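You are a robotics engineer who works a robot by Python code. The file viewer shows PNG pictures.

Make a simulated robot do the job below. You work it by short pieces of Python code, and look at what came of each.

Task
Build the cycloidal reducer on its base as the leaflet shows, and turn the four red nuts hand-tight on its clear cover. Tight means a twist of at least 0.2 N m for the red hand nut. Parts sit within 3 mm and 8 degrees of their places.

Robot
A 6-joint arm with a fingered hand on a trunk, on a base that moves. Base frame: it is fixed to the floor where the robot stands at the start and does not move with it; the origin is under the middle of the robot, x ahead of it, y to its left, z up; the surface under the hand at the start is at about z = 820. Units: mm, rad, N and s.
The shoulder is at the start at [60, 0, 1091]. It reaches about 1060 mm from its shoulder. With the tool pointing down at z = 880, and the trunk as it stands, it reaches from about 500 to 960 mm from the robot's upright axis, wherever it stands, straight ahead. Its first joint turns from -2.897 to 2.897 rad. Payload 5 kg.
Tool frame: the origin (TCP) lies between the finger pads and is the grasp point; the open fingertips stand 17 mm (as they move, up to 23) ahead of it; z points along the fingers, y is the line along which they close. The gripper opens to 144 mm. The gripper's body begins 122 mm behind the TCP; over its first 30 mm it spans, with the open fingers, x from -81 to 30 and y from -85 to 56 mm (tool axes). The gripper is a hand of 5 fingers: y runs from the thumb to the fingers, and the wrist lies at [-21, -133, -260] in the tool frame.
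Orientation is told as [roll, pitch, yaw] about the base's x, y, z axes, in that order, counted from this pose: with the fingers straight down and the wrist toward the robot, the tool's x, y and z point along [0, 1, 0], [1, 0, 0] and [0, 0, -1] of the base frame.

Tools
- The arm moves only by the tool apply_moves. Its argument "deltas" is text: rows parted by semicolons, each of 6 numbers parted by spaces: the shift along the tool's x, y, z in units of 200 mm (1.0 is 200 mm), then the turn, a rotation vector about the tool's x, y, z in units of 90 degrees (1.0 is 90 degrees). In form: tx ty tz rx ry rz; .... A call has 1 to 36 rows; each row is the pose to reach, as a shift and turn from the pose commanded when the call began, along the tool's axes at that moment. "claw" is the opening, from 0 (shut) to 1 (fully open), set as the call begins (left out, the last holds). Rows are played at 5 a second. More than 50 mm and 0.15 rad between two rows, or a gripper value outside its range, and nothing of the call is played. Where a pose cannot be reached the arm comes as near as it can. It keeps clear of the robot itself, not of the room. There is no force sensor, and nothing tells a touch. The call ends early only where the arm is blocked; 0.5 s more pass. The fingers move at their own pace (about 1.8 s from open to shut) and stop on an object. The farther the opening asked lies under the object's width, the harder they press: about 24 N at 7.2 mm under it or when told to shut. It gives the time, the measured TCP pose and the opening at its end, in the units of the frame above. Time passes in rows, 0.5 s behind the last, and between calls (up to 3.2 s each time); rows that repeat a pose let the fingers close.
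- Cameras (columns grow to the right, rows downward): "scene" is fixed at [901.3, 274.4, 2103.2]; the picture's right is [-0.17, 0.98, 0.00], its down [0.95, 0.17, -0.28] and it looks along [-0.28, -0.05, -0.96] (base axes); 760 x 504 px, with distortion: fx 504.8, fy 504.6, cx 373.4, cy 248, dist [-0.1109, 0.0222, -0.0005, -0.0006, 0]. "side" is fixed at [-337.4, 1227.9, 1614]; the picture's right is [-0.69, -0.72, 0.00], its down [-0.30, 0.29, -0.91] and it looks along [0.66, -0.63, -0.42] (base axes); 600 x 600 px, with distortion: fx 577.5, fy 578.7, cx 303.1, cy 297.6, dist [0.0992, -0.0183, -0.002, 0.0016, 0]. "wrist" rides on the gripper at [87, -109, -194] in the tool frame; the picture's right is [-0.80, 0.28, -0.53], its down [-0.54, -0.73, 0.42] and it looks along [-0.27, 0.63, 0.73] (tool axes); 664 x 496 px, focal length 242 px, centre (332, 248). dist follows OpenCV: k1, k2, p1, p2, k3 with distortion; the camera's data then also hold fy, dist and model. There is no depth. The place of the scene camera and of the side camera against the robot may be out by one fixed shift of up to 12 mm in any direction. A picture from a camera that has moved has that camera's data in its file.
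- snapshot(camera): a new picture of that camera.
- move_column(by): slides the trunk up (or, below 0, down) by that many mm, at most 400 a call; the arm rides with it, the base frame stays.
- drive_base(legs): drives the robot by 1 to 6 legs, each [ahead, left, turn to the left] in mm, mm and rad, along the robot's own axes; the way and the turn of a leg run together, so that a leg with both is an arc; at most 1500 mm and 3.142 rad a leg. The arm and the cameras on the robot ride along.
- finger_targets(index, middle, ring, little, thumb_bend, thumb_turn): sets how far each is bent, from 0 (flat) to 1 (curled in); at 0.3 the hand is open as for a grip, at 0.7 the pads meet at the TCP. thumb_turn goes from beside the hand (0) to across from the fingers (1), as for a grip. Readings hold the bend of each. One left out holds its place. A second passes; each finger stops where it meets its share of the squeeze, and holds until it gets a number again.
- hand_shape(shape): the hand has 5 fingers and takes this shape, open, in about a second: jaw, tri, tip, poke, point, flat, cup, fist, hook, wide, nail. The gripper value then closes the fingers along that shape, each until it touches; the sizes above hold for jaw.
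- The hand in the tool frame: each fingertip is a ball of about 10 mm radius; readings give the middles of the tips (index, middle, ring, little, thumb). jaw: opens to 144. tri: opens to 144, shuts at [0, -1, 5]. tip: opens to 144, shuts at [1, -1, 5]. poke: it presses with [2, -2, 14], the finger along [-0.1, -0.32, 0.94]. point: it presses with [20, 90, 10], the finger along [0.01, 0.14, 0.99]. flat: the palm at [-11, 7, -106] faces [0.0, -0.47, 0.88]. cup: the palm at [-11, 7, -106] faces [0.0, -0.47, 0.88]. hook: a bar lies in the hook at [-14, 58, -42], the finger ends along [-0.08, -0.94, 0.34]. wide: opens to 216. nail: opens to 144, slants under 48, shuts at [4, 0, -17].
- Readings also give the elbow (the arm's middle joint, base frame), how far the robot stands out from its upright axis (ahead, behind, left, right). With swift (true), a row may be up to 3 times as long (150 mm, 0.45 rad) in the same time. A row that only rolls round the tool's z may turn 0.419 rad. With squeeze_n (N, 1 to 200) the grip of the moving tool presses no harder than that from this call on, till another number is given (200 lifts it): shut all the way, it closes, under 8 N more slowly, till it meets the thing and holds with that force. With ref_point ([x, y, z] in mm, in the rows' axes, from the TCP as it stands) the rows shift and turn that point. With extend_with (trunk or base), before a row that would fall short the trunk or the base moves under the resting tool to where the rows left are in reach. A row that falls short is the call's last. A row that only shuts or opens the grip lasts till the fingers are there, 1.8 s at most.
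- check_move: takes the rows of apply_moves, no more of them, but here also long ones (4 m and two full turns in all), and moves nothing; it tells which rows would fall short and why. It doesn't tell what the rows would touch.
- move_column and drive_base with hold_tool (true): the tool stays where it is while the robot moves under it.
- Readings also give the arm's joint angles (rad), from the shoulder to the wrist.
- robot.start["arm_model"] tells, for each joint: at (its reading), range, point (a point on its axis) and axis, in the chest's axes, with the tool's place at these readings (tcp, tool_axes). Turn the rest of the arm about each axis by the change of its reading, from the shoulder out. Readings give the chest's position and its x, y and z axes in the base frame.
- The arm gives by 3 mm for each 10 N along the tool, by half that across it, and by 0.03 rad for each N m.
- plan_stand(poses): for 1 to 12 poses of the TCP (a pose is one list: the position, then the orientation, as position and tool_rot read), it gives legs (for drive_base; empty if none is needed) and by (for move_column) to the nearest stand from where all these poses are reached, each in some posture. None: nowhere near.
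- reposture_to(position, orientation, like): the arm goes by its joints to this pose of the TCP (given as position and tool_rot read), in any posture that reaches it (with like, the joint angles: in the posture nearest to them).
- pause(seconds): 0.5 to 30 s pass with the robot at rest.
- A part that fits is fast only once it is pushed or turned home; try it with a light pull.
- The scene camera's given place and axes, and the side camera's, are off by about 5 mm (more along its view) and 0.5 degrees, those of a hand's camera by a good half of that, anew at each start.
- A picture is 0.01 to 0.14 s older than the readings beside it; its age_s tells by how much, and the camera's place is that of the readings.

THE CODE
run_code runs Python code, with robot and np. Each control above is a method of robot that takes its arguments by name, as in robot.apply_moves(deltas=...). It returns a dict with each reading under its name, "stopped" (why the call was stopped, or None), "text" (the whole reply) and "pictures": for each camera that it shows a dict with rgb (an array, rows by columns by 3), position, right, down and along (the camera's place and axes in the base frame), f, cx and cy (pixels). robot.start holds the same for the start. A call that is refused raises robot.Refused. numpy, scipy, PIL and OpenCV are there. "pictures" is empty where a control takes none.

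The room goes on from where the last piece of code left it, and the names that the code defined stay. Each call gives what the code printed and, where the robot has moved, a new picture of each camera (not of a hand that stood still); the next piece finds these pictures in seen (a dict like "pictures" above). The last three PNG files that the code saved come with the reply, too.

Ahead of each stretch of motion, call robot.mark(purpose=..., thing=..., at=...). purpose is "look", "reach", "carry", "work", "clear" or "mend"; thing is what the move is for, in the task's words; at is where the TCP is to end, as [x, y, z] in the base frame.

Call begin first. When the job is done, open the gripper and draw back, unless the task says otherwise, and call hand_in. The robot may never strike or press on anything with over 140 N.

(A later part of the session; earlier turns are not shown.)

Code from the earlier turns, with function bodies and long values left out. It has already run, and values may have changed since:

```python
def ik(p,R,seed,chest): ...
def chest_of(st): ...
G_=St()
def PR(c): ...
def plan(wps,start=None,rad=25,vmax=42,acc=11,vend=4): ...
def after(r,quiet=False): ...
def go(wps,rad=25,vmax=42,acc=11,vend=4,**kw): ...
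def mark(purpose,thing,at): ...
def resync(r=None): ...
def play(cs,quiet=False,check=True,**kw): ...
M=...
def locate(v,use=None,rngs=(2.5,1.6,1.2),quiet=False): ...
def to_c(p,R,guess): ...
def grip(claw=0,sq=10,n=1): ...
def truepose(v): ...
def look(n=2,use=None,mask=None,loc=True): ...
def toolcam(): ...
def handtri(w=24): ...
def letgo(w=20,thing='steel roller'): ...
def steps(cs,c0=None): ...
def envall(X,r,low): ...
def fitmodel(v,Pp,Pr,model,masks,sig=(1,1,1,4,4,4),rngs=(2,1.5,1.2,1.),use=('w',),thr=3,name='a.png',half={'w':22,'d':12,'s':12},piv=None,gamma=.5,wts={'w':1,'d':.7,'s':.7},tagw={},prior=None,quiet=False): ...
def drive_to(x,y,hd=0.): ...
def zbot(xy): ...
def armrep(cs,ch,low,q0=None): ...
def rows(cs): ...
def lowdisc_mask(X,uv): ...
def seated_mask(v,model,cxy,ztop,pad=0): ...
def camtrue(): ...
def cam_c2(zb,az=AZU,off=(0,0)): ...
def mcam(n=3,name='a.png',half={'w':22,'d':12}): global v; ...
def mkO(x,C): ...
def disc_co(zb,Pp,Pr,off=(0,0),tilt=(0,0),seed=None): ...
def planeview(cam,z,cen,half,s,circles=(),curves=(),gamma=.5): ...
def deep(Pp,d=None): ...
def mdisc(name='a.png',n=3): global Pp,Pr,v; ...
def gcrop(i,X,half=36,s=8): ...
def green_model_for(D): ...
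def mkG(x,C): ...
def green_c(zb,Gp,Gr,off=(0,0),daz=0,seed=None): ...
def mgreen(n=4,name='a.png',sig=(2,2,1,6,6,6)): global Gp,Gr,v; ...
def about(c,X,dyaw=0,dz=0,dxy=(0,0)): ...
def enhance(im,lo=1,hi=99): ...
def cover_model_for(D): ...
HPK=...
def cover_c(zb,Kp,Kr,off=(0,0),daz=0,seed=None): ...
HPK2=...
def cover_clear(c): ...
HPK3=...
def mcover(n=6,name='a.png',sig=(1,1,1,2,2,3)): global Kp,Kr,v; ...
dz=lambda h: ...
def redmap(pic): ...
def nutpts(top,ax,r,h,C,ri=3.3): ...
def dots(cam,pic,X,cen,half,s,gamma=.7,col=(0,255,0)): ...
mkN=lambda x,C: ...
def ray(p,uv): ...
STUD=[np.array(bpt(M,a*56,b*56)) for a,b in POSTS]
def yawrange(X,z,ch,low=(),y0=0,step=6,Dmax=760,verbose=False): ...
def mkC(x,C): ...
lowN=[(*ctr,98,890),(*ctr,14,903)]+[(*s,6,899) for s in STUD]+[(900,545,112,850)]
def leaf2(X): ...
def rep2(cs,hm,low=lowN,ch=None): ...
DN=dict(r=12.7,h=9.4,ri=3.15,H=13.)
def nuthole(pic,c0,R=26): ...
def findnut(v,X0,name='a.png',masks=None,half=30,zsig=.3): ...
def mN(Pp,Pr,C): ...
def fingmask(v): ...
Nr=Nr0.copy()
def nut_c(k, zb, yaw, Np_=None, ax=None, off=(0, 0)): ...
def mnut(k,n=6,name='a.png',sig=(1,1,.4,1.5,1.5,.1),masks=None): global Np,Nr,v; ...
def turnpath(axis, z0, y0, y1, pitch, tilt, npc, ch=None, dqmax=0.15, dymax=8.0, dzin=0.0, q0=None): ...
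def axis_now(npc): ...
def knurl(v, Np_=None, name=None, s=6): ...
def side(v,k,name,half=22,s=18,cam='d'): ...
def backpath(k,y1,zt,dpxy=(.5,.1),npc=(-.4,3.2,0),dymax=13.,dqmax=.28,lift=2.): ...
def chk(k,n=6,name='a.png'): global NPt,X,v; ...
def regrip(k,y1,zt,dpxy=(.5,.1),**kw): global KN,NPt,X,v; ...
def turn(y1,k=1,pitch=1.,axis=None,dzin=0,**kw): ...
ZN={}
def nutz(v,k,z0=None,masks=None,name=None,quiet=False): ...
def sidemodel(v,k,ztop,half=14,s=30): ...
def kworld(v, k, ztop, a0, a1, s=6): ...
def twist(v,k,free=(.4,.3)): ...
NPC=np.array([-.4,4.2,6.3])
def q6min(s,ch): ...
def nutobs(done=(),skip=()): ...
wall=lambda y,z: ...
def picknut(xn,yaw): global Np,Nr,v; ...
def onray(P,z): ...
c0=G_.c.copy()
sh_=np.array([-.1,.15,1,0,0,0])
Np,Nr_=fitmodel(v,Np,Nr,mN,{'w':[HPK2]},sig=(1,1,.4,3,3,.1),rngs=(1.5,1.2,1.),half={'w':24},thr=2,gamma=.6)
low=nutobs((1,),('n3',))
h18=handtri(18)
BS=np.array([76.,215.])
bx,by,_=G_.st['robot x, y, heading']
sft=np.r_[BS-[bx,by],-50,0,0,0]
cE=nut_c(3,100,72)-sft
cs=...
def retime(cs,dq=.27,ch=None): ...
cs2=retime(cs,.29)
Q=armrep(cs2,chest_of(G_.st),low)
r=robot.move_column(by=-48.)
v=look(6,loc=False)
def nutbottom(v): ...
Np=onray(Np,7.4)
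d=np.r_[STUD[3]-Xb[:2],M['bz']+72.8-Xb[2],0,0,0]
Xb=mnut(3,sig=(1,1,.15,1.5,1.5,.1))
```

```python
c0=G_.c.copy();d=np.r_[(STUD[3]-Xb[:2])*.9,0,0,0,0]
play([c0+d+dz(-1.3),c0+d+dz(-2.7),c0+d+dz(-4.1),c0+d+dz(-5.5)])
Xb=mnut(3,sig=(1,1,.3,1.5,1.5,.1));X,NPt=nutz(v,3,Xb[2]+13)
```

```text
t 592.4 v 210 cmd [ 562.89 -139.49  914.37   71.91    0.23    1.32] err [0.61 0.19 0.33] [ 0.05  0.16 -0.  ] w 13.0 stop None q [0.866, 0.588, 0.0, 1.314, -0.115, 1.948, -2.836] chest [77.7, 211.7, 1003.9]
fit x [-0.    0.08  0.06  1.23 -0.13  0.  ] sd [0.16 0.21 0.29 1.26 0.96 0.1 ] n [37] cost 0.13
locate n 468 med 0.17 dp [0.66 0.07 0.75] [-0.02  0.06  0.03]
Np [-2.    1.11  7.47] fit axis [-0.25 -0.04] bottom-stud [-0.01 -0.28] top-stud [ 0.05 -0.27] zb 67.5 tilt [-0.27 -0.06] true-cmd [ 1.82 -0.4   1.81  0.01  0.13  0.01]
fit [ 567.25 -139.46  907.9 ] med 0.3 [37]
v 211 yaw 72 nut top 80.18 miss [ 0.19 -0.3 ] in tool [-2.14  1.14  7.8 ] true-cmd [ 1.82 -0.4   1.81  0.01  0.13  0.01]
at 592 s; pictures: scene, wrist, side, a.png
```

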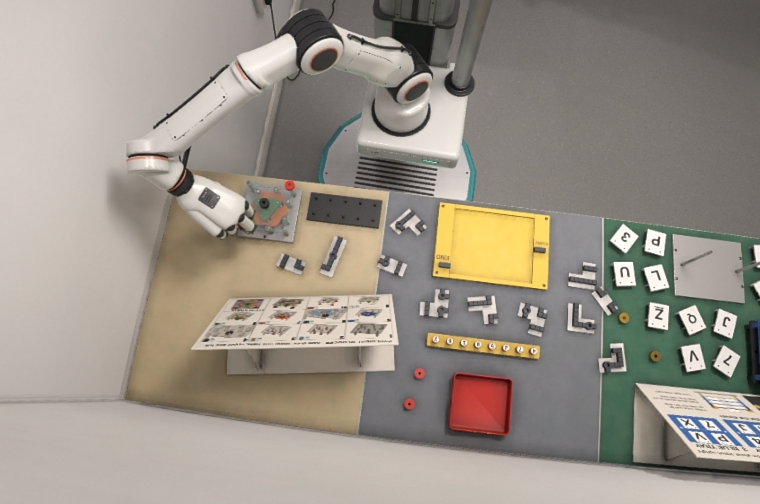

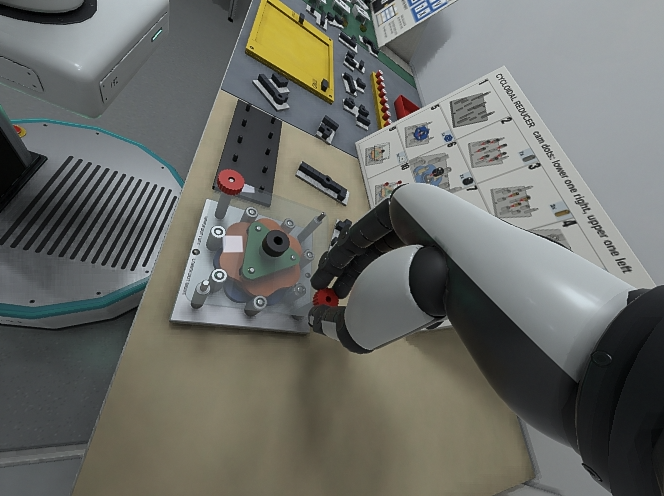

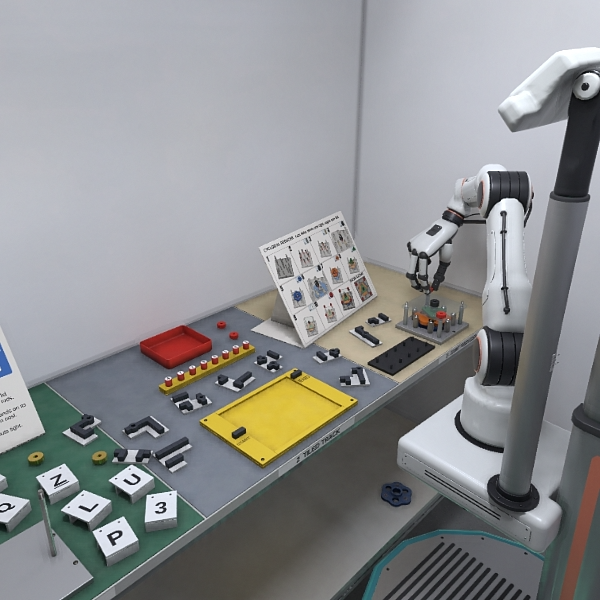

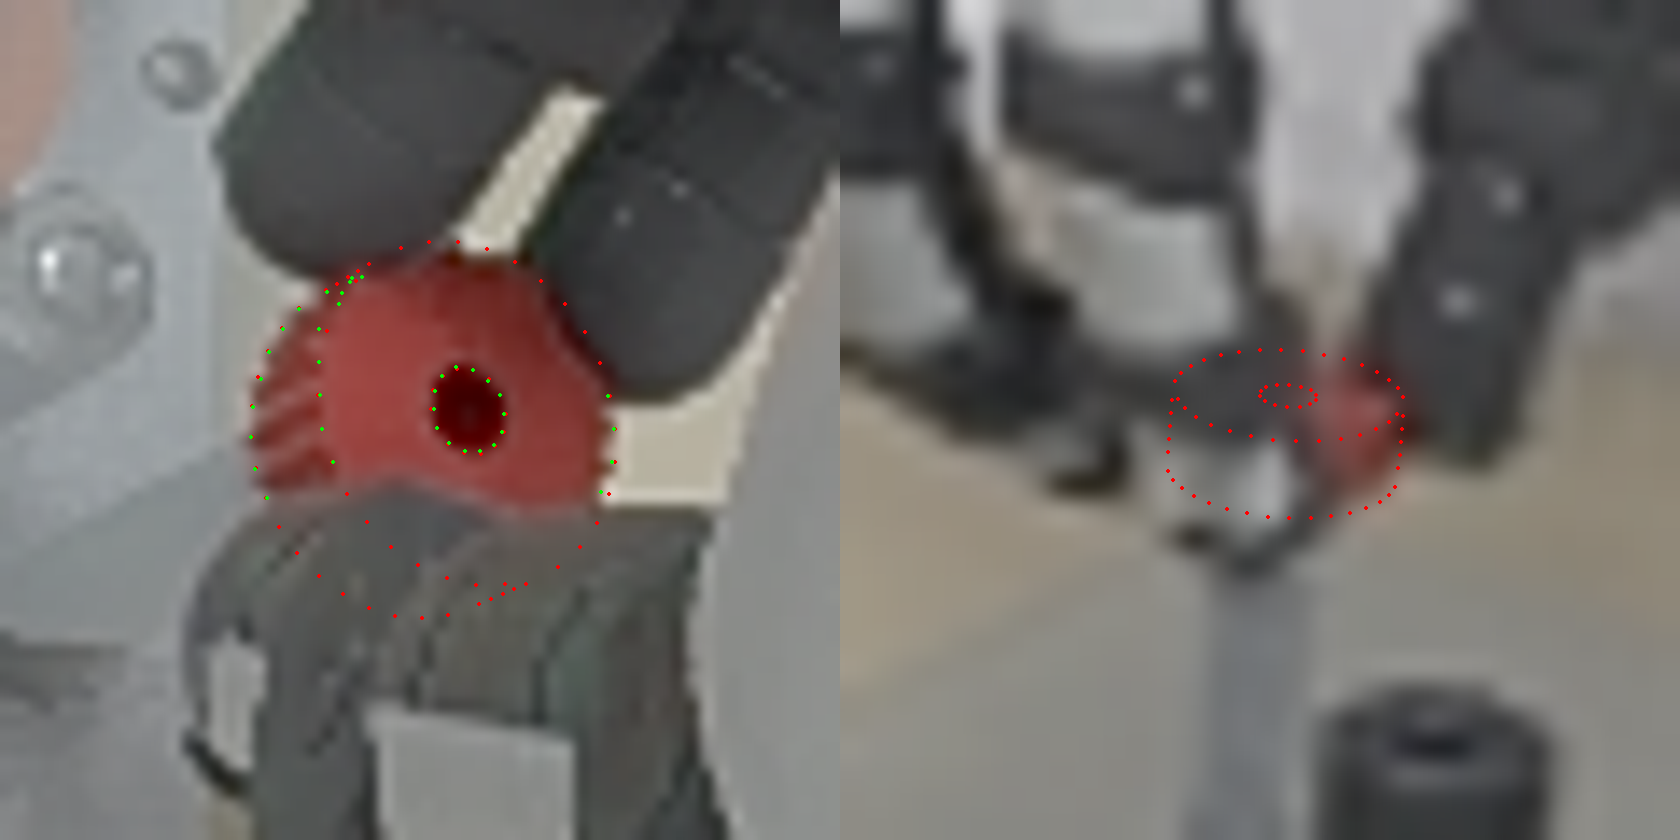

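```python
G_.c[:3]+=[1.0,0,1.8]
c0=G_.c.copy();play([c0+dz(-1.5),c0+dz(-3),c0+dz(-4.3)])
KN=[];ZN[3]=M['bz']+77.3;chk(3)
```

```text
t 593.5 v 211 cmd [ 563.89 -139.49  911.87   71.91    0.23    1.32] err [ 0.91 -0.11  0.13] [ 0.05 -0.02 -0.  ] w 13.3 stop None q [0.867, 0.59, 0.0, 1.318, -0.11, 1.941, -2.836] chest [77.4, 211.8, 1004.0]
locate n 464 med 0.16 dp [-0.06  0.26  0.99] [-0.01  0.09  0.03]
fit [ 567.13 -139.4   905.54] med 0.35 [39]
v 212 yaw 72 nut top 77.72 miss [ 0.13 -0.2 ] in tool [-2.12  1.13  7.86] true-cmd [ 0.77 -0.3   1.91  0.    0.06 -0.02]
[[11.6, 14.6, 6.3], [-12.8, 18.0, 6.5]] [0.7, -19.8, 3.9] [0.67, 0.65, 1.0, 1.0, 0.66, 1.0]
at 593 s; pictures: scene, wrist, side, a.png, c.png
```

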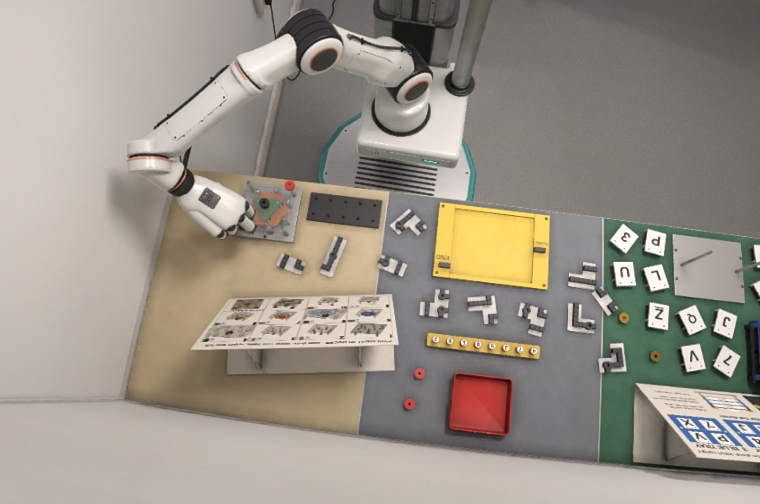

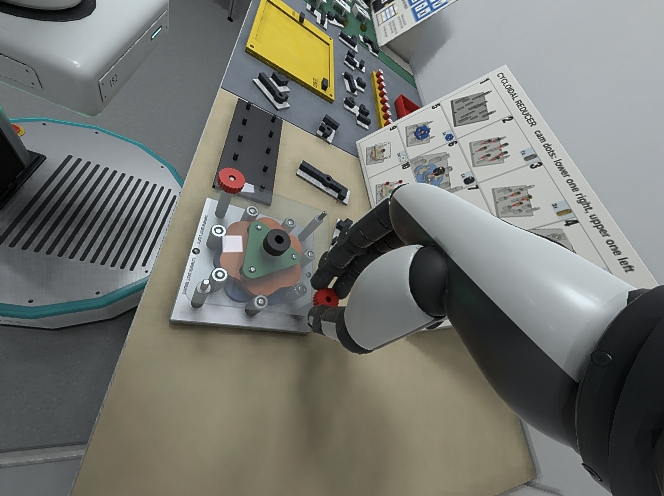

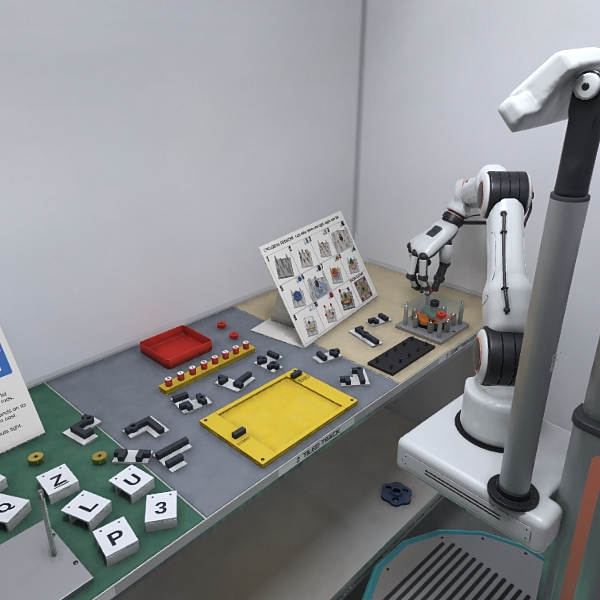

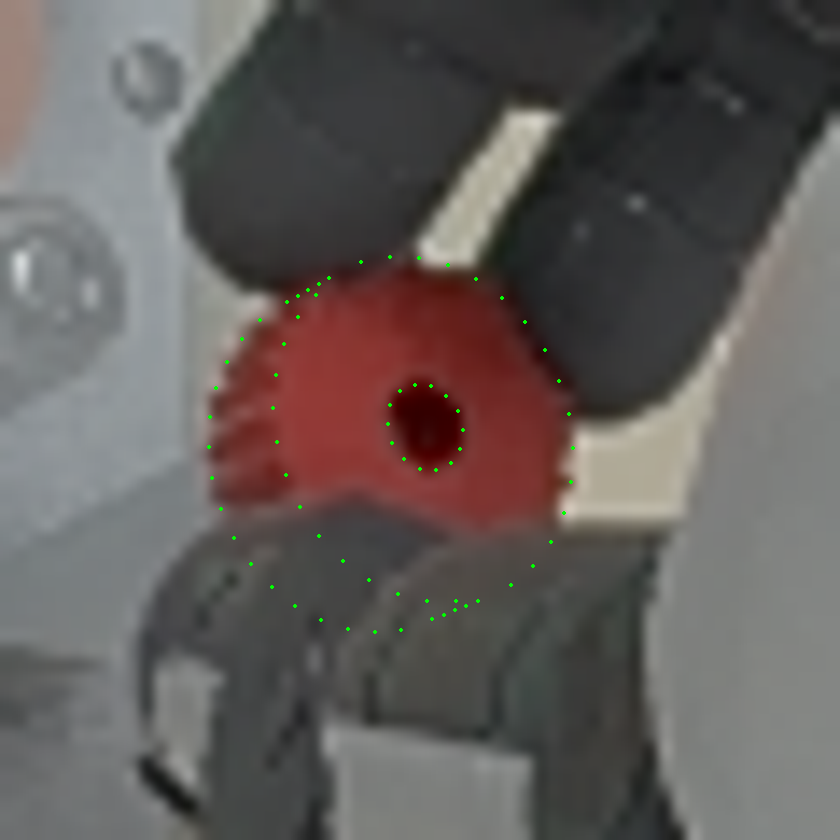

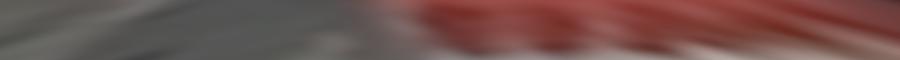

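```python
def stroke(k,y1,npc,axis=None,pitch=1.,dzin=0.,mid=None,**kw):
    global NPC
    NPC=np.array(npc,float);y0=G_.c[3];ys=[y1] if y0-y1<200 else [(y0+y1)/2+12 if mid is None else mid,y1]
    for j,y in enumerate(ys):
        A1=axis_now(NPC);cs=turnpath(A1[:2] if axis is None else axis,A1[2],G_.c[3],y,pitch,G_.c[4:],NPC,dzin=dzin if j==0 else 0,dqmax=.17,dymax=8.3)
        hm=handtri(20);e=min(envall(PR(c)[0]+hm[:,:3]@PR(c)[1].T,hm[:,3],lowN)[:4].min() for c in cs);assert e>25,e
        r=play(cs,**(kw if j==0 else {}))
        er=np.array(r['position'])-G_.c[:3];assert np.linalg.norm(er[:2])<4.5,er
    chk(k)
ch=chest_of(G_.st);print(yawrange(STUD[3],911,ch,step=2,Dmax=750))
mark('work','red nut',G_.c)
stroke(3,-254,(-1.8,1.5,7.6),axis=STUD[3]-[.4,.1],claw=0,squeeze_n=14)
```

```text
[74, 'q7', -256, '']
rows 29 q min [ 0.54  0.04  0.    1.32 -0.94  0.46 -2.83] max [0.92 0.59 0.   2.08 0.48 1.94 1.1 ]
t 599.7 v 212 cmd [ 567.89 -137.8   911.45  -79.05    0.23    1.32] err [ 0.41  2.2  -0.35] [-0.08 -0.19 -0.08] w 13.4 stop None q [0.538, 0.101, 0.0, 2.007, -0.937, 0.838, 1.107] chest [77.2, 212.1, 1003.9]
rows 25 q min [ 0.45  0.1   0.    1.02 -1.13  0.84  1.1 ] max [ 0.77  0.78  0.    2.01 -0.58  2.58  2.78]
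t 604.9 v 212 cmd [ 565.07 -141.19  910.97 -254.      0.23    1.32] err [-1.37  1.19 -0.57] [-0.09  0.51 -0.19] w 15.4 stop None q [0.768, 0.742, 0.0, 1.077, -0.597, 2.382, 2.782] chest [77.5, 211.7, 1003.9]
locate n 321 med 0.21 dp [0.53 0.68 0.15] [-0.09  0.    0.17]
fit [ 566.73 -139.18  904.06] med 0.31 [38]
v 213 yaw -254 nut top 76.05 miss [-0.11  0.05] in tool [-1.53  1.48  6.5 ] true-cmd [ 0.61  0.24 -0.2   0.04  0.54  0.05]
[[12.2, 14.1, 4.8], [-12.3, 19.2, 5.6]] [-0.6, -18.6, 4.0] [0.68, 0.65, 1.0, 1.0, 0.65, 1.0]
at 605 s; pictures: scene, wrist, side, a.png, c.png
```

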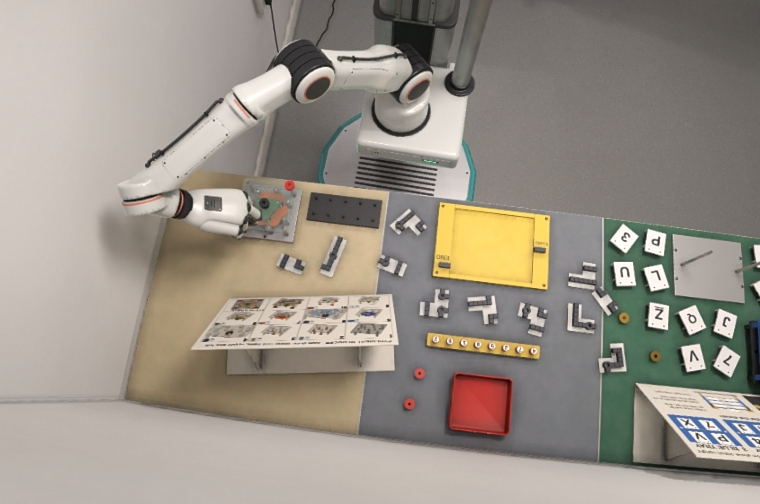

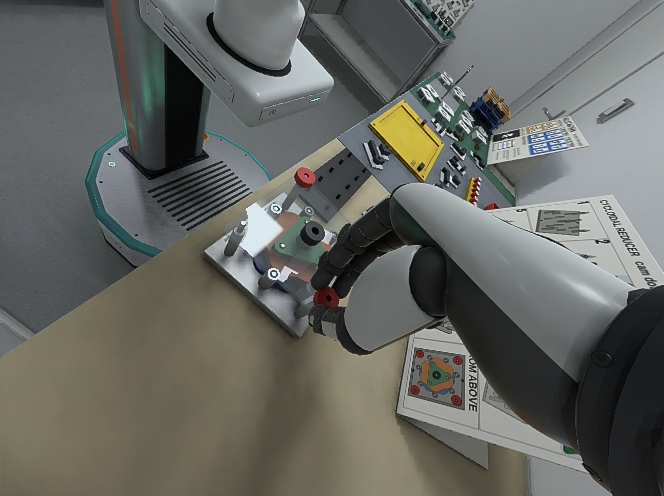

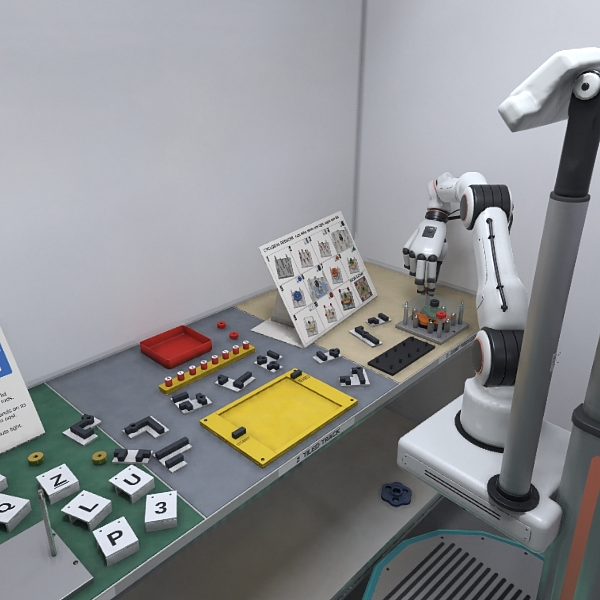

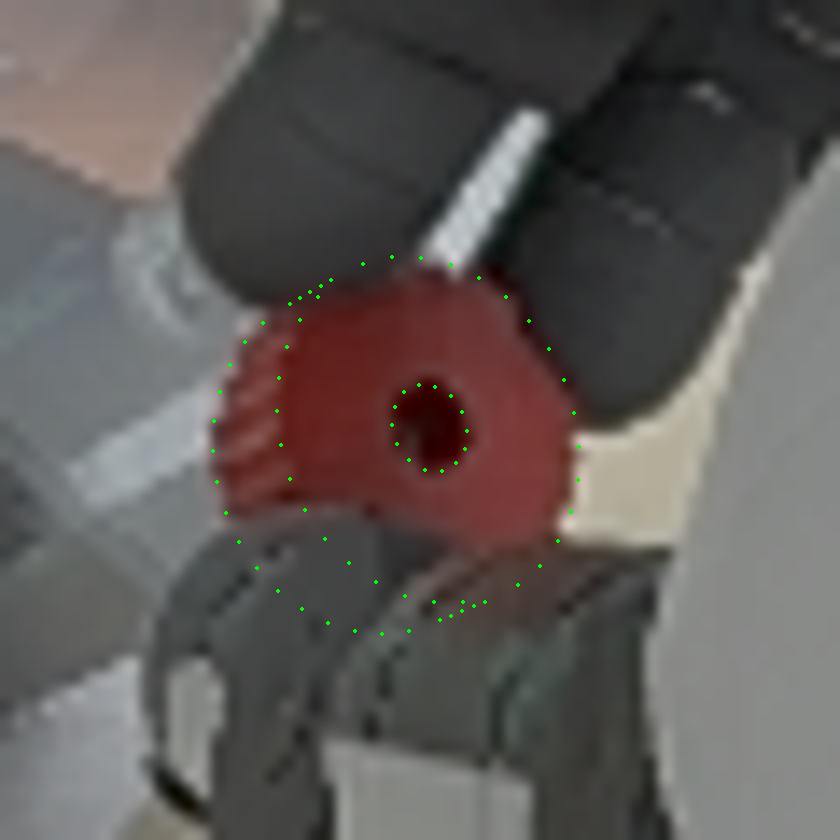

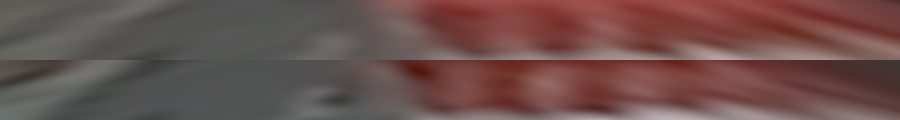

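```python
def regrip(k,y1,zt,dpxy=(.4,.1),sq=14,npc=(-.6,2.3,0),lift=2.):
    global v,X,NPt,KN
    letgo(40,'red nut')
    cs=backpath(k,y1,zt,dpxy=dpxy,npc=npc,lift=lift);assert len(cs)<=36
    hm=handtri(42);e=min(envall(PR(c)[0]+hm[:,:3]@PR(c)[1].T,hm[:,3],lowN)[:4].min() for c in cs);assert e>25,e
    mark('reach','red nut',cs[-1]);play(cs)
    v=look(5,loc=False);v['mask']=[HPK];locate(v);X,NPt=nutz(v,k,masks=[HPK],name='b.png')
    assert abs(NPt[0]-npc[0])<3 and abs(NPt[1]-npc[1])<3 and 4<NPt[2]<9,NPt
    mark('work','red nut',G_.c);grip(0,sq,1);KN=[]
for j in (2,3):
    regrip(3,72,max(ZN[3]+6.9,M['bz']+81.3))
    stroke(3,-254,(-.6,2.3,7.),axis=STUD[3]-[.4,.1])
```

```text
t 606.6 v 213 cmd [ 565.07 -141.19  910.97 -254.      0.23    1.32] err [-0.07  1.29 -1.77] [-0.01  0.24 -0.01] w 39.5 stop None q [0.768, 0.742, 0.0, 1.08, -0.588, 2.375, 2.782] chest [77.9, 211.7, 1003.9]
rows 33 q min [ 0.44  0.03  0.    0.99 -1.18  0.43 -2.8 ] max [0.93 0.79 0.   2.1  0.53 2.65 2.68]
t 613.8 v 213 cmd [ 565.12 -141.44  911.12   72.      0.      0.  ] err [-0.12  1.34 -1.52] [ 0.35 -0.23 -0.09] w 39.4 stop None q [0.876, 0.609, 0.0, 1.302, -0.101, 1.962, -2.861] chest [77.7, 211.6, 1003.9]
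locate n 434 med 0.16 dp [ 0.5  -0.25  1.01] [0.   0.12 0.02]
fit [ 567.11 -139.28  904.4 ] med 0.3 [64]
v 214 yaw 72 nut top 76.63 miss [ 0.07 -0.11] in tool [0.42 1.88 6.45] true-cmd [ 1.55  0.05  0.12 -0.05 -0.03 -0.33]
t 615.5 v 214 cmd [ 565.12 -141.44  911.12   72.      0.      0.  ] err [-0.52  1.74 -2.12] [ 0.36 -0.18 -0.15] w 15.2 stop None q [0.878, 0.609, 0.0, 1.304, -0.101, 1.962, -2.857] chest [77.6, 211.7, 1003.9]
[12.7, 16.2, 6.0] [-0.1, -19.5, 3.3]
rows 30 q min [ 0.53  0.03  0.    1.3  -0.98  0.42 -2.86] max [0.94 0.61 0.   2.1  0.53 1.96 1.15]
t 621.9 v 214 cmd [ 566.55 -137.06  910.7   -79.      0.      0.  ] err [-0.45  0.66 -2.3 ] [-0.01  0.06 -0.24] w 15.1 stop None q [0.527, 0.098, 0.0, 2.026, -0.984, 0.833, 1.157] chest [77.3, 211.9, 1003.9]
rows 25 q min [ 0.44  0.09  0.    0.98 -1.18  0.83  1.15] max [ 0.77  0.81  0.    2.03 -0.61  2.66  2.75]
t 627.1 v 214 cmd [ 566.46 -141.81  910.21 -254.      0.      0.  ] err [-0.56  0.81 -1.41] [ 0.28  0.08 -0.06] w 15.7 stop None q [0.777, 0.766, 0.0, 1.052, -0.609, 2.426, 2.74] chest [77.7, 211.6, 1003.9]
locate n 326 med 0.23 dp [0.41 0.75 0.2 ] [-0.11 -0.03  0.27]
fit [ 566.75 -139.26  903.59] med 0.26 [41]
v 215 yaw -254 nut top 75.49 miss [-0.07  0.03] in tool [-0.03  1.9   5.09] true-cmd [ 0.78  0.65 -1.47  0.25 -0.   -0.2 ]
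[[13.1, 15.3, 6.0], [-12.2, 16.2, 5.7]] [0.1, -19.7, 2.8] [0.67, 0.66, 1.0, 1.0, 0.65, 1.0]
t 628.6 v 215 cmd [ 566.46 -141.81  910.21 -254.      0.      0.  ] err [-0.36  0.71 -1.41] [ 0.2  -0.06  0.11] w 41.8 stop None q [0.777, 0.764, 0.0, 1.054, -0.606, 2.423, 2.738] chest [77.9, 211.6, 1003.9]
rows 33 q min [ 0.44  0.03  0.    0.99 -1.17  0.43 -2.8 ] max [0.93 0.79 0.   2.1  0.53 2.65 2.68]
t 635.6 v 215 cmd [ 565.12 -141.44  910.56   72.      0.      0.  ] err [ 1.48 -0.06 -1.16] [ 0.   -0.36  0.25] w 41.8 stop None q [0.874, 0.607, 0.0, 1.304, -0.101, 1.957, -2.862] chest [77.7, 211.6, 1003.9]
locate n 459 med 0.18 dp [0.44 0.48 1.33] [-0.02  0.08  0.06]
fit [ 567.02 -139.4   903.57] med 0.27 [64]
v 216 yaw 72 nut top 75.60 miss [ 0.1  -0.15] in tool [1.02 1.89 6.89] true-cmd [ 2.15 -0.15  0.1   0.27 -0.24 -0.06]
t 637.5 v 216 cmd [ 565.12 -141.44  910.56   72.      0.      0.  ] err [ 1.18  0.34 -1.66] [ 0.02  0.05 -0.04] w 17.2 stop None q [0.874, 0.609, 0.0, 1.304, -0.103, 1.957, -2.857] chest [77.7, 211.8, 1003.9]
[12.0, 15.8, 6.4] [-0.7, -20.5, 4.2]
rows 30 q min [ 0.53  0.03  0.    1.3  -0.98  0.42 -2.86] max [0.94 0.61 0.   2.11 0.53 1.96 1.15]
t 644.0 v 216 cmd [ 566.55 -137.06  910.14  -79.      0.      0.  ] err [-0.75  0.66 -0.84] [-0.02 -0.18 -0.13] w 17.4 stop None q [0.531, 0.094, 0.0, 2.03, -0.981, 0.824, 1.154] chest [77.2, 211.8, 1003.9]
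rows 25 q min [ 0.44  0.1   0.    0.98 -1.18  0.83  1.15] max [ 0.77  0.81  0.    2.03 -0.61  2.66  2.75]
t 649.2 v 216 cmd [ 566.46 -141.81  909.66 -254.      0.      0.  ] err [-0.56  1.81 -1.26] [ 0.06  0.43 -0.17] w 18.0 stop None q [0.773, 0.768, 0.0, 1.049, -0.613, 2.428, 2.747] chest [77.8, 211.8, 1003.9]
locate n 325 med 0.19 dp [-0.03  0.08  0.13] [-0.07 -0.07  0.09]
fit [ 566.71 -139.13  902.54] med 0.4 [41]
v 217 yaw -254 nut top 74.59 miss [-0.15  0.06] in tool [0.55 1.84 5.85] true-cmd [ 1.27  0.92 -1.06 -0.06  0.41 -0.12]
[[12.8, 16.6, 5.1], [-12.3, 16.2, 5.2]] [1.0, -19.5, 3.3] [0.67, 0.67, 1.0, 1.0, 0.64, 1.0]
at 649 s; pictures: scene, wrist, side, b.png, a.png, c.png
```

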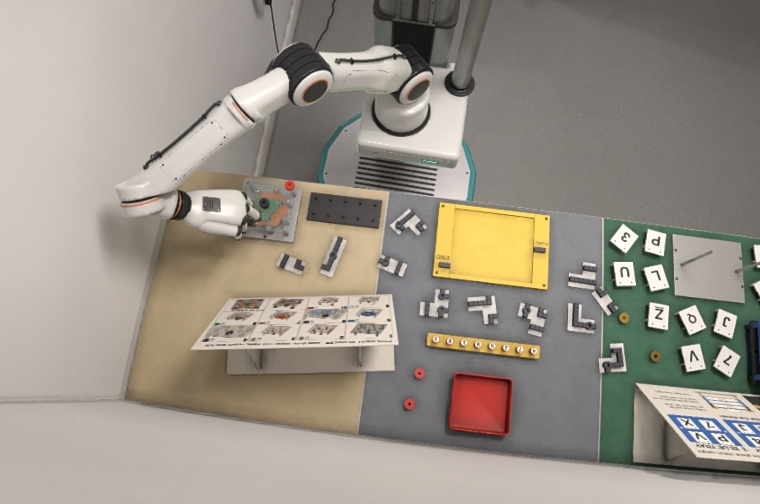

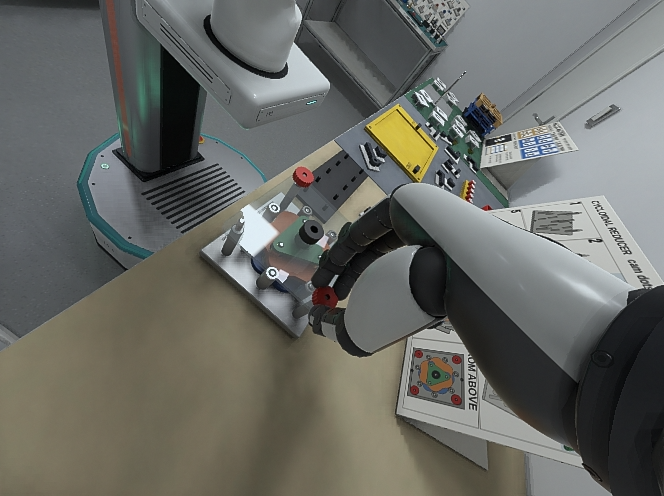

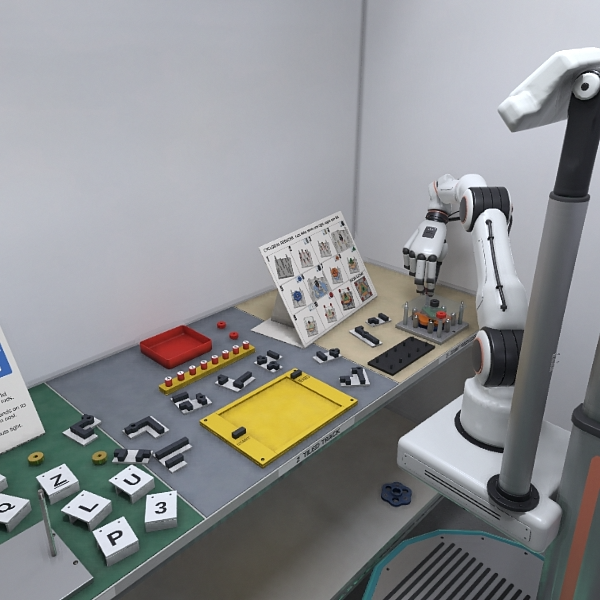

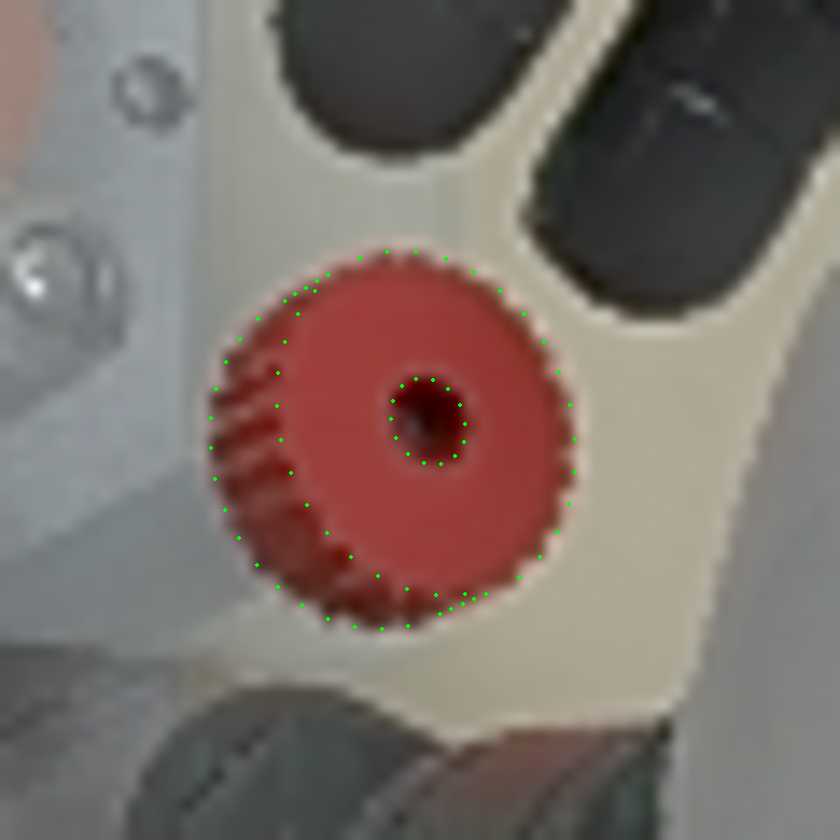

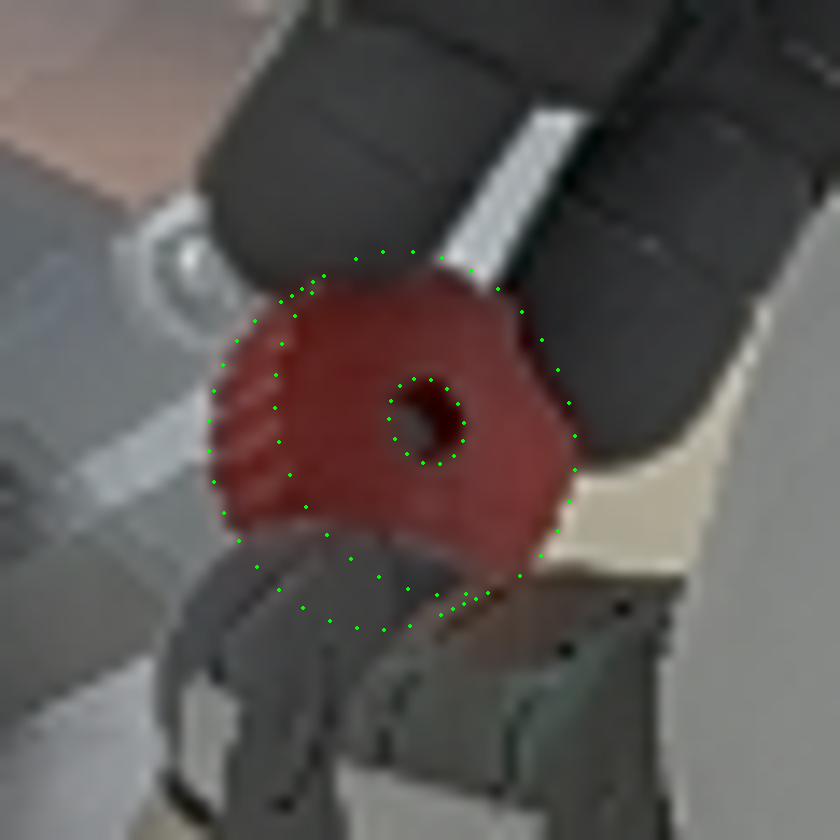

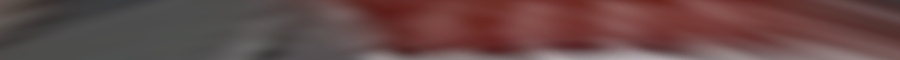

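```python
regrip(3,72,910.2,dpxy=(.7,.2))
stroke(3,-254,(-.4,2.2,7.),axis=STUD[3]-[.6,.3],pitch=.6)
twist(v,3)
regrip(3,72,909.9,dpxy=(.7,.2),sq=24,npc=(-.4,3.2,0));chk(3)
```

```text
t 650.9 v 217 cmd [ 566.46 -141.81  909.66 -254.      0.      0.  ] err [-0.46  1.41 -0.76] [ 0.03  0.31 -0.  ] w 41.4 stop None q [0.775, 0.768, 0.0, 1.049, -0.611, 2.426, 2.745] chest [77.8, 211.6, 1003.9]
rows 33 q min [ 0.44  0.03  0.    1.   -1.17  0.43 -2.8 ] max [0.93 0.79 0.   2.1  0.53 2.65 2.68]
t 658.1 v 217 cmd [ 564.82 -141.54  910.2    72.      0.      0.  ] err [ 0.98  1.14 -1.8 ] [-0.02 -0.05  0.14] w 41.4 stop None q [0.876, 0.609, 0.0, 1.306, -0.103, 1.957, -2.861] chest [77.7, 211.6, 1003.9]
locate n 441 med 0.16 dp [ 0.24 -0.5   1.49] [-0.    0.05  0.05]
fit [ 567.05 -139.39  902.71] med 0.25 [63]
v 218 yaw 72 nut top 74.78 miss [ 0.11 -0.15] in tool [0.02 2.58 6.95] true-cmd [ 1.31 -0.42 -0.3   0.15 -0.04 -0.07]
t 659.6 v 218 cmd [ 564.82 -141.54  910.2    72.      0.      0.  ] err [ 0.58  0.74 -2.  ] [-0.13 -0.02  0.02] w 18.3 stop None q [0.876, 0.609, 0.0, 1.304, -0.103, 1.957, -2.859] chest [77.6, 211.6, 1003.9]
[11.6, 19.3, 4.7] [0.2, -19.1, 5.1]
rows 30 q min [ 0.53  0.03  0.    1.3  -0.98  0.42 -2.86] max [0.94 0.61 0.   2.11 0.53 1.96 1.15]
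t 666.0 v 218 cmd [ 566.18 -137.4   909.95  -79.      0.      0.  ] err [-1.18  0.9  -1.55] [ 0.02 -0.11 -0.18] w 17.3 stop None q [0.527, 0.096, 0.0, 2.03, -0.986, 0.829, 1.159] chest [77.3, 212.2, 1003.9]
rows 25 q min [ 0.44  0.1   0.    0.98 -1.17  0.83  1.15] max [ 0.78  0.81  0.    2.03 -0.61  2.66  2.75]
t 671.2 v 218 cmd [ 566.42 -141.86  909.66 -254.      0.      0.  ] err [-0.02  0.66 -2.26] [-0.07  0.04 -0.12] w 18.1 stop None q [0.775, 0.763, 0.0, 1.056, -0.602, 2.41, 2.754] chest [77.7, 211.5, 1003.9]
locate n 323 med 0.2 dp [0.76 0.43 0.19] [-0.09 -0.05  0.13]
fit [ 566.77 -139.26  901.83] med 0.4 [41]
v 219 yaw -254 nut top 73.75 miss [-0.05  0.02] in tool [-0.07  3.03  6.14] true-cmd [ 1.1  -0.37 -1.59 -0.01  0.12  0.21]
[[12.4, 18.5, 4.9], [-13.5, 17.5, 3.7]] [0.3, -17.7, 3.8] [0.66, 0.66, 1.0, 1.0, 0.66, 1.0]
lag -0.01 deg -> -0.00 Nm at TCP, side force [-4.  4.] net clockwise twist on the nut 0.00
t 673.1 v 219 cmd [ 566.42 -141.86  909.66 -254.      0.      0.  ] err [-0.72  0.86 -0.76] [ 0.13 -0.02 -0.06] w 40.4 stop None q [0.777, 0.766, 0.0, 1.051, -0.607, 2.424, 2.744] chest [77.8, 211.7, 1003.9]
rows 33 q min [ 0.44  0.03  0.    1.   -1.17  0.42 -2.8 ] max [0.93 0.79 0.   2.1  0.53 2.65 2.68]
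t 680.1 v 219 cmd [ 564.73 -142.45  909.9    72.      0.      0.  ] err [ 0.67  1.25 -0.5 ] [ 0.   -0.36  0.25] w 40.3 stop None q [0.878, 0.607, 0.0, 1.306, -0.103, 1.958, -2.864] chest [77.6, 211.6, 1003.9]
locate n 447 med 0.17 dp [0.51 0.17 0.68] [-0.03  0.08  0.06]
fit [ 567.11 -139.38  901.8 ] med 0.36 [64]
v 220 yaw 72 nut top 73.94 miss [ 0.12 -0.17] in tool [-0.15  3.02  8.29] true-cmd [ 1.09  0.12  0.5   0.23 -0.2  -0.1 ]
t 681.8 v 220 cmd [ 564.73 -142.45  909.9    72.      0.      0.  ] err [ 0.27  1.85 -2.  ] [0.18 0.   0.08] w 16.8 stop None q [0.876, 0.611, 0.0, 1.306, -0.103, 1.958, -2.859] chest [77.7, 211.8, 1003.9]
[12.6, 15.0, 5.6] [1.5, -18.7, 2.3]
locate n 448 med 0.17 dp [ 0.12 -0.41  0.73] [-0.04  0.06  0.03]
fit [ 567.16 -139.4   901.47] med 0.25 [42]
v 221 yaw 72 nut top 73.66 miss [ 0.15 -0.21] in tool [-0.51  1.94  7.4 ] true-cmd [ 1.13  1.2  -0.68  0.04  0.11 -0.16]
[[12.6, 15.0, 5.6], [-12.8, 18.2, 5.3]] [1.5, -18.7, 2.3] [0.67, 0.66, 0.98, 0.99, 0.65, 1.0]
at 682 s; pictures: scene, wrist, side, b.png, a.png, c.png
```

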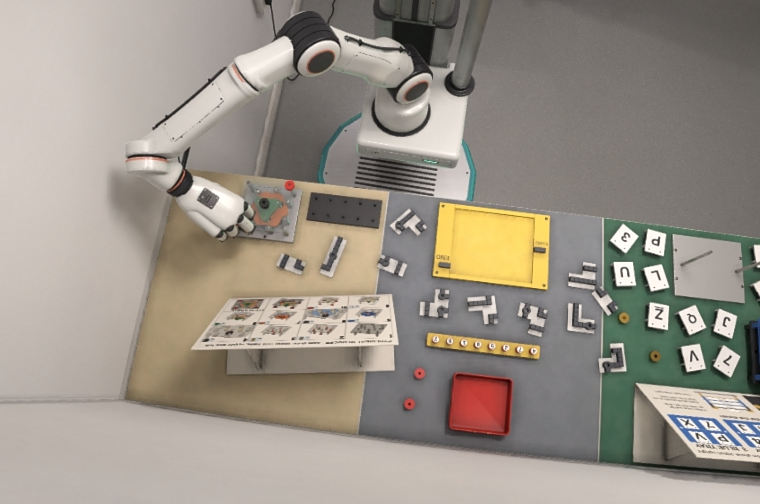

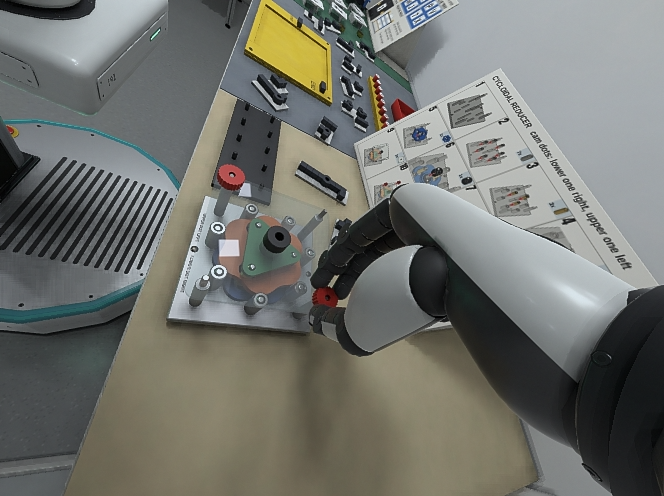

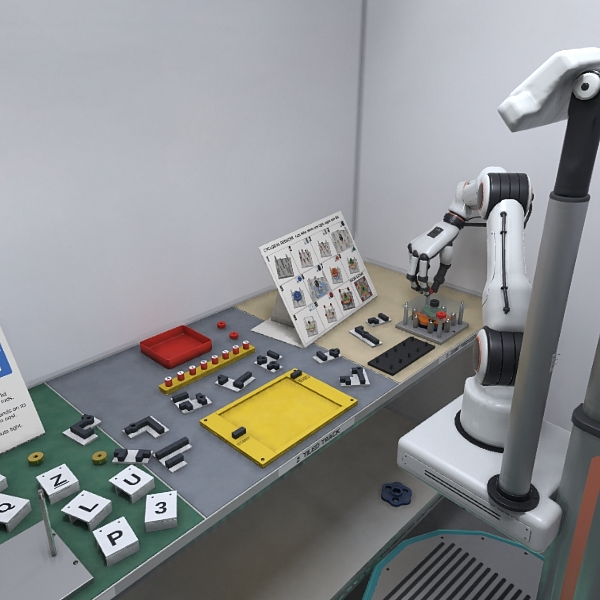

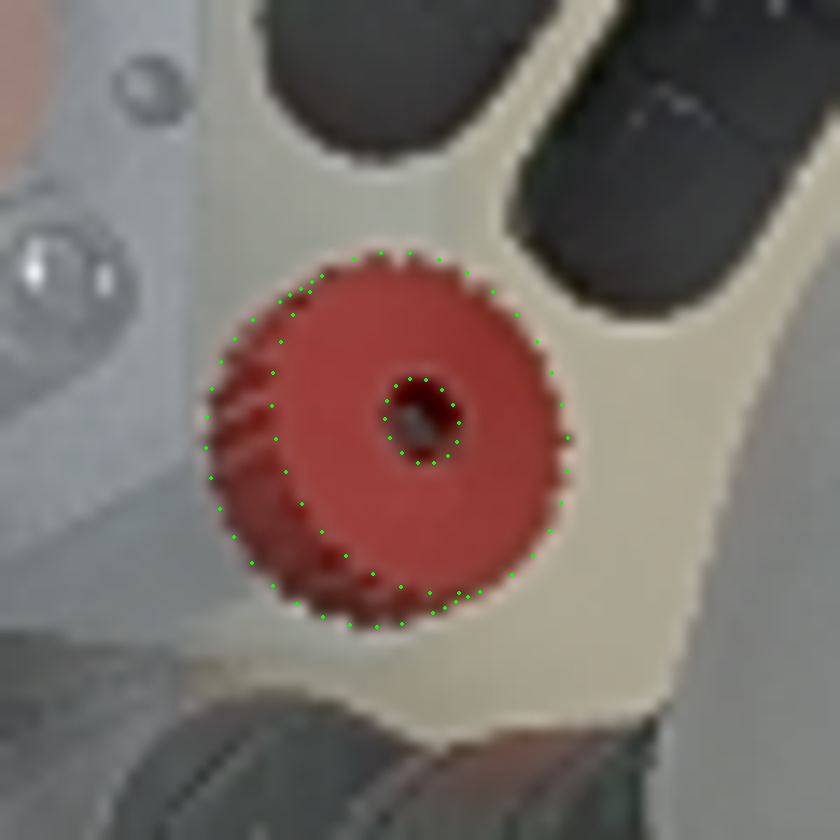

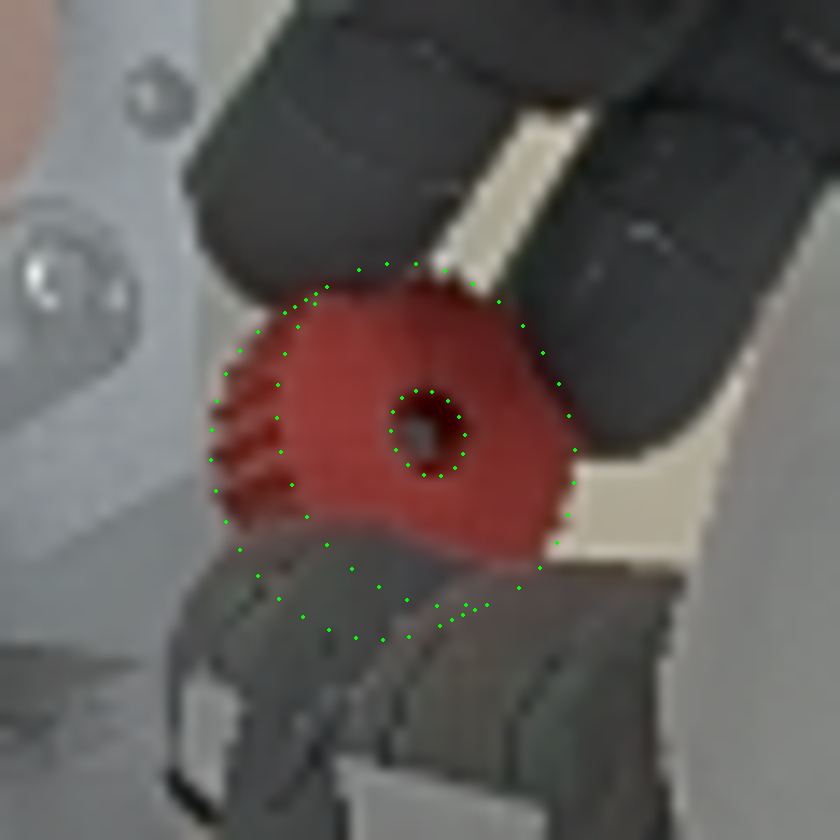

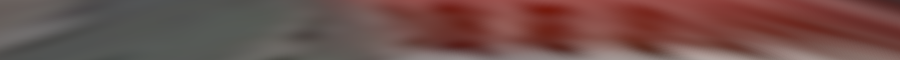

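```python
NPC=np.array([-.4,2.8,7.4])
turn(-105,k=3,axis=STUD[3]-[.6,.3],pitch=.6,dqmax=.17,dymax=8.3);t_=twist(v,3)
def tighten(k,ymin,goal=.42,free=(.6,.4)):
    global t_
    while G_.c[3]>ymin:
        th=G_.st['fingertips'][4][0];p,R=truepose(v);off=(to_c(p,R,G_.c)-G_.c)[:2]-free
        if t_>goal and th<-1: print('TIGHT',t_);return True
        if np.linalg.norm(off)>3.2: print('pulled aside',off);return False
        step=7 if t_>.25 else 11 if (th<-1.1 or t_>.17) else 22
        turn(max(G_.c[3]-step,ymin),k=k,pitch=.4);t_=twist(v,k,free)
    return False
print(t_)
```

```text
rows 33 q min [ 0.45  0.03  0.    1.3  -1.09  0.42 -2.86] max [0.94 0.61 0.   2.11 0.54 1.96 1.43]
t 688.7 v 221 cmd [ 567.31 -137.03  909.61 -105.      0.      0.  ] err [ 0.89 -2.17 -1.4 ] [-0.11  0.03  0.09] w 15.3 stop None q [0.45, 0.225, 0.0, 1.869, -1.094, 1.232, 1.431] chest [77.5, 211.9, 1003.9]
locate n 233 med 0.15 dp [-0.85  0.58 -0.3 ] [0.02 0.04 0.06]
fit [ 566.49 -139.42  900.25] med 0.38 [39]
v 222 yaw -105 nut top 72.50 miss [-0.07  0.1 ] in tool [-0.21  2.65  7.41] true-cmd [ 0.29  0.33 -1.54  0.2   0.08 -0.16]
[[13.0, 16.1, 5.9], [-11.9, 17.3, 4.3]] [0.0, -17.5, 3.4] [0.66, 0.66, 1.0, 1.0, 0.65, 1.0]
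lag 0.20 deg -> 0.11 Nm at TCP, side force [ 1. -0.] net clockwise twist on the nut 0.12
0.1156177764023726
at 689 s; pictures: scene, wrist, side, a.png, c.png
```

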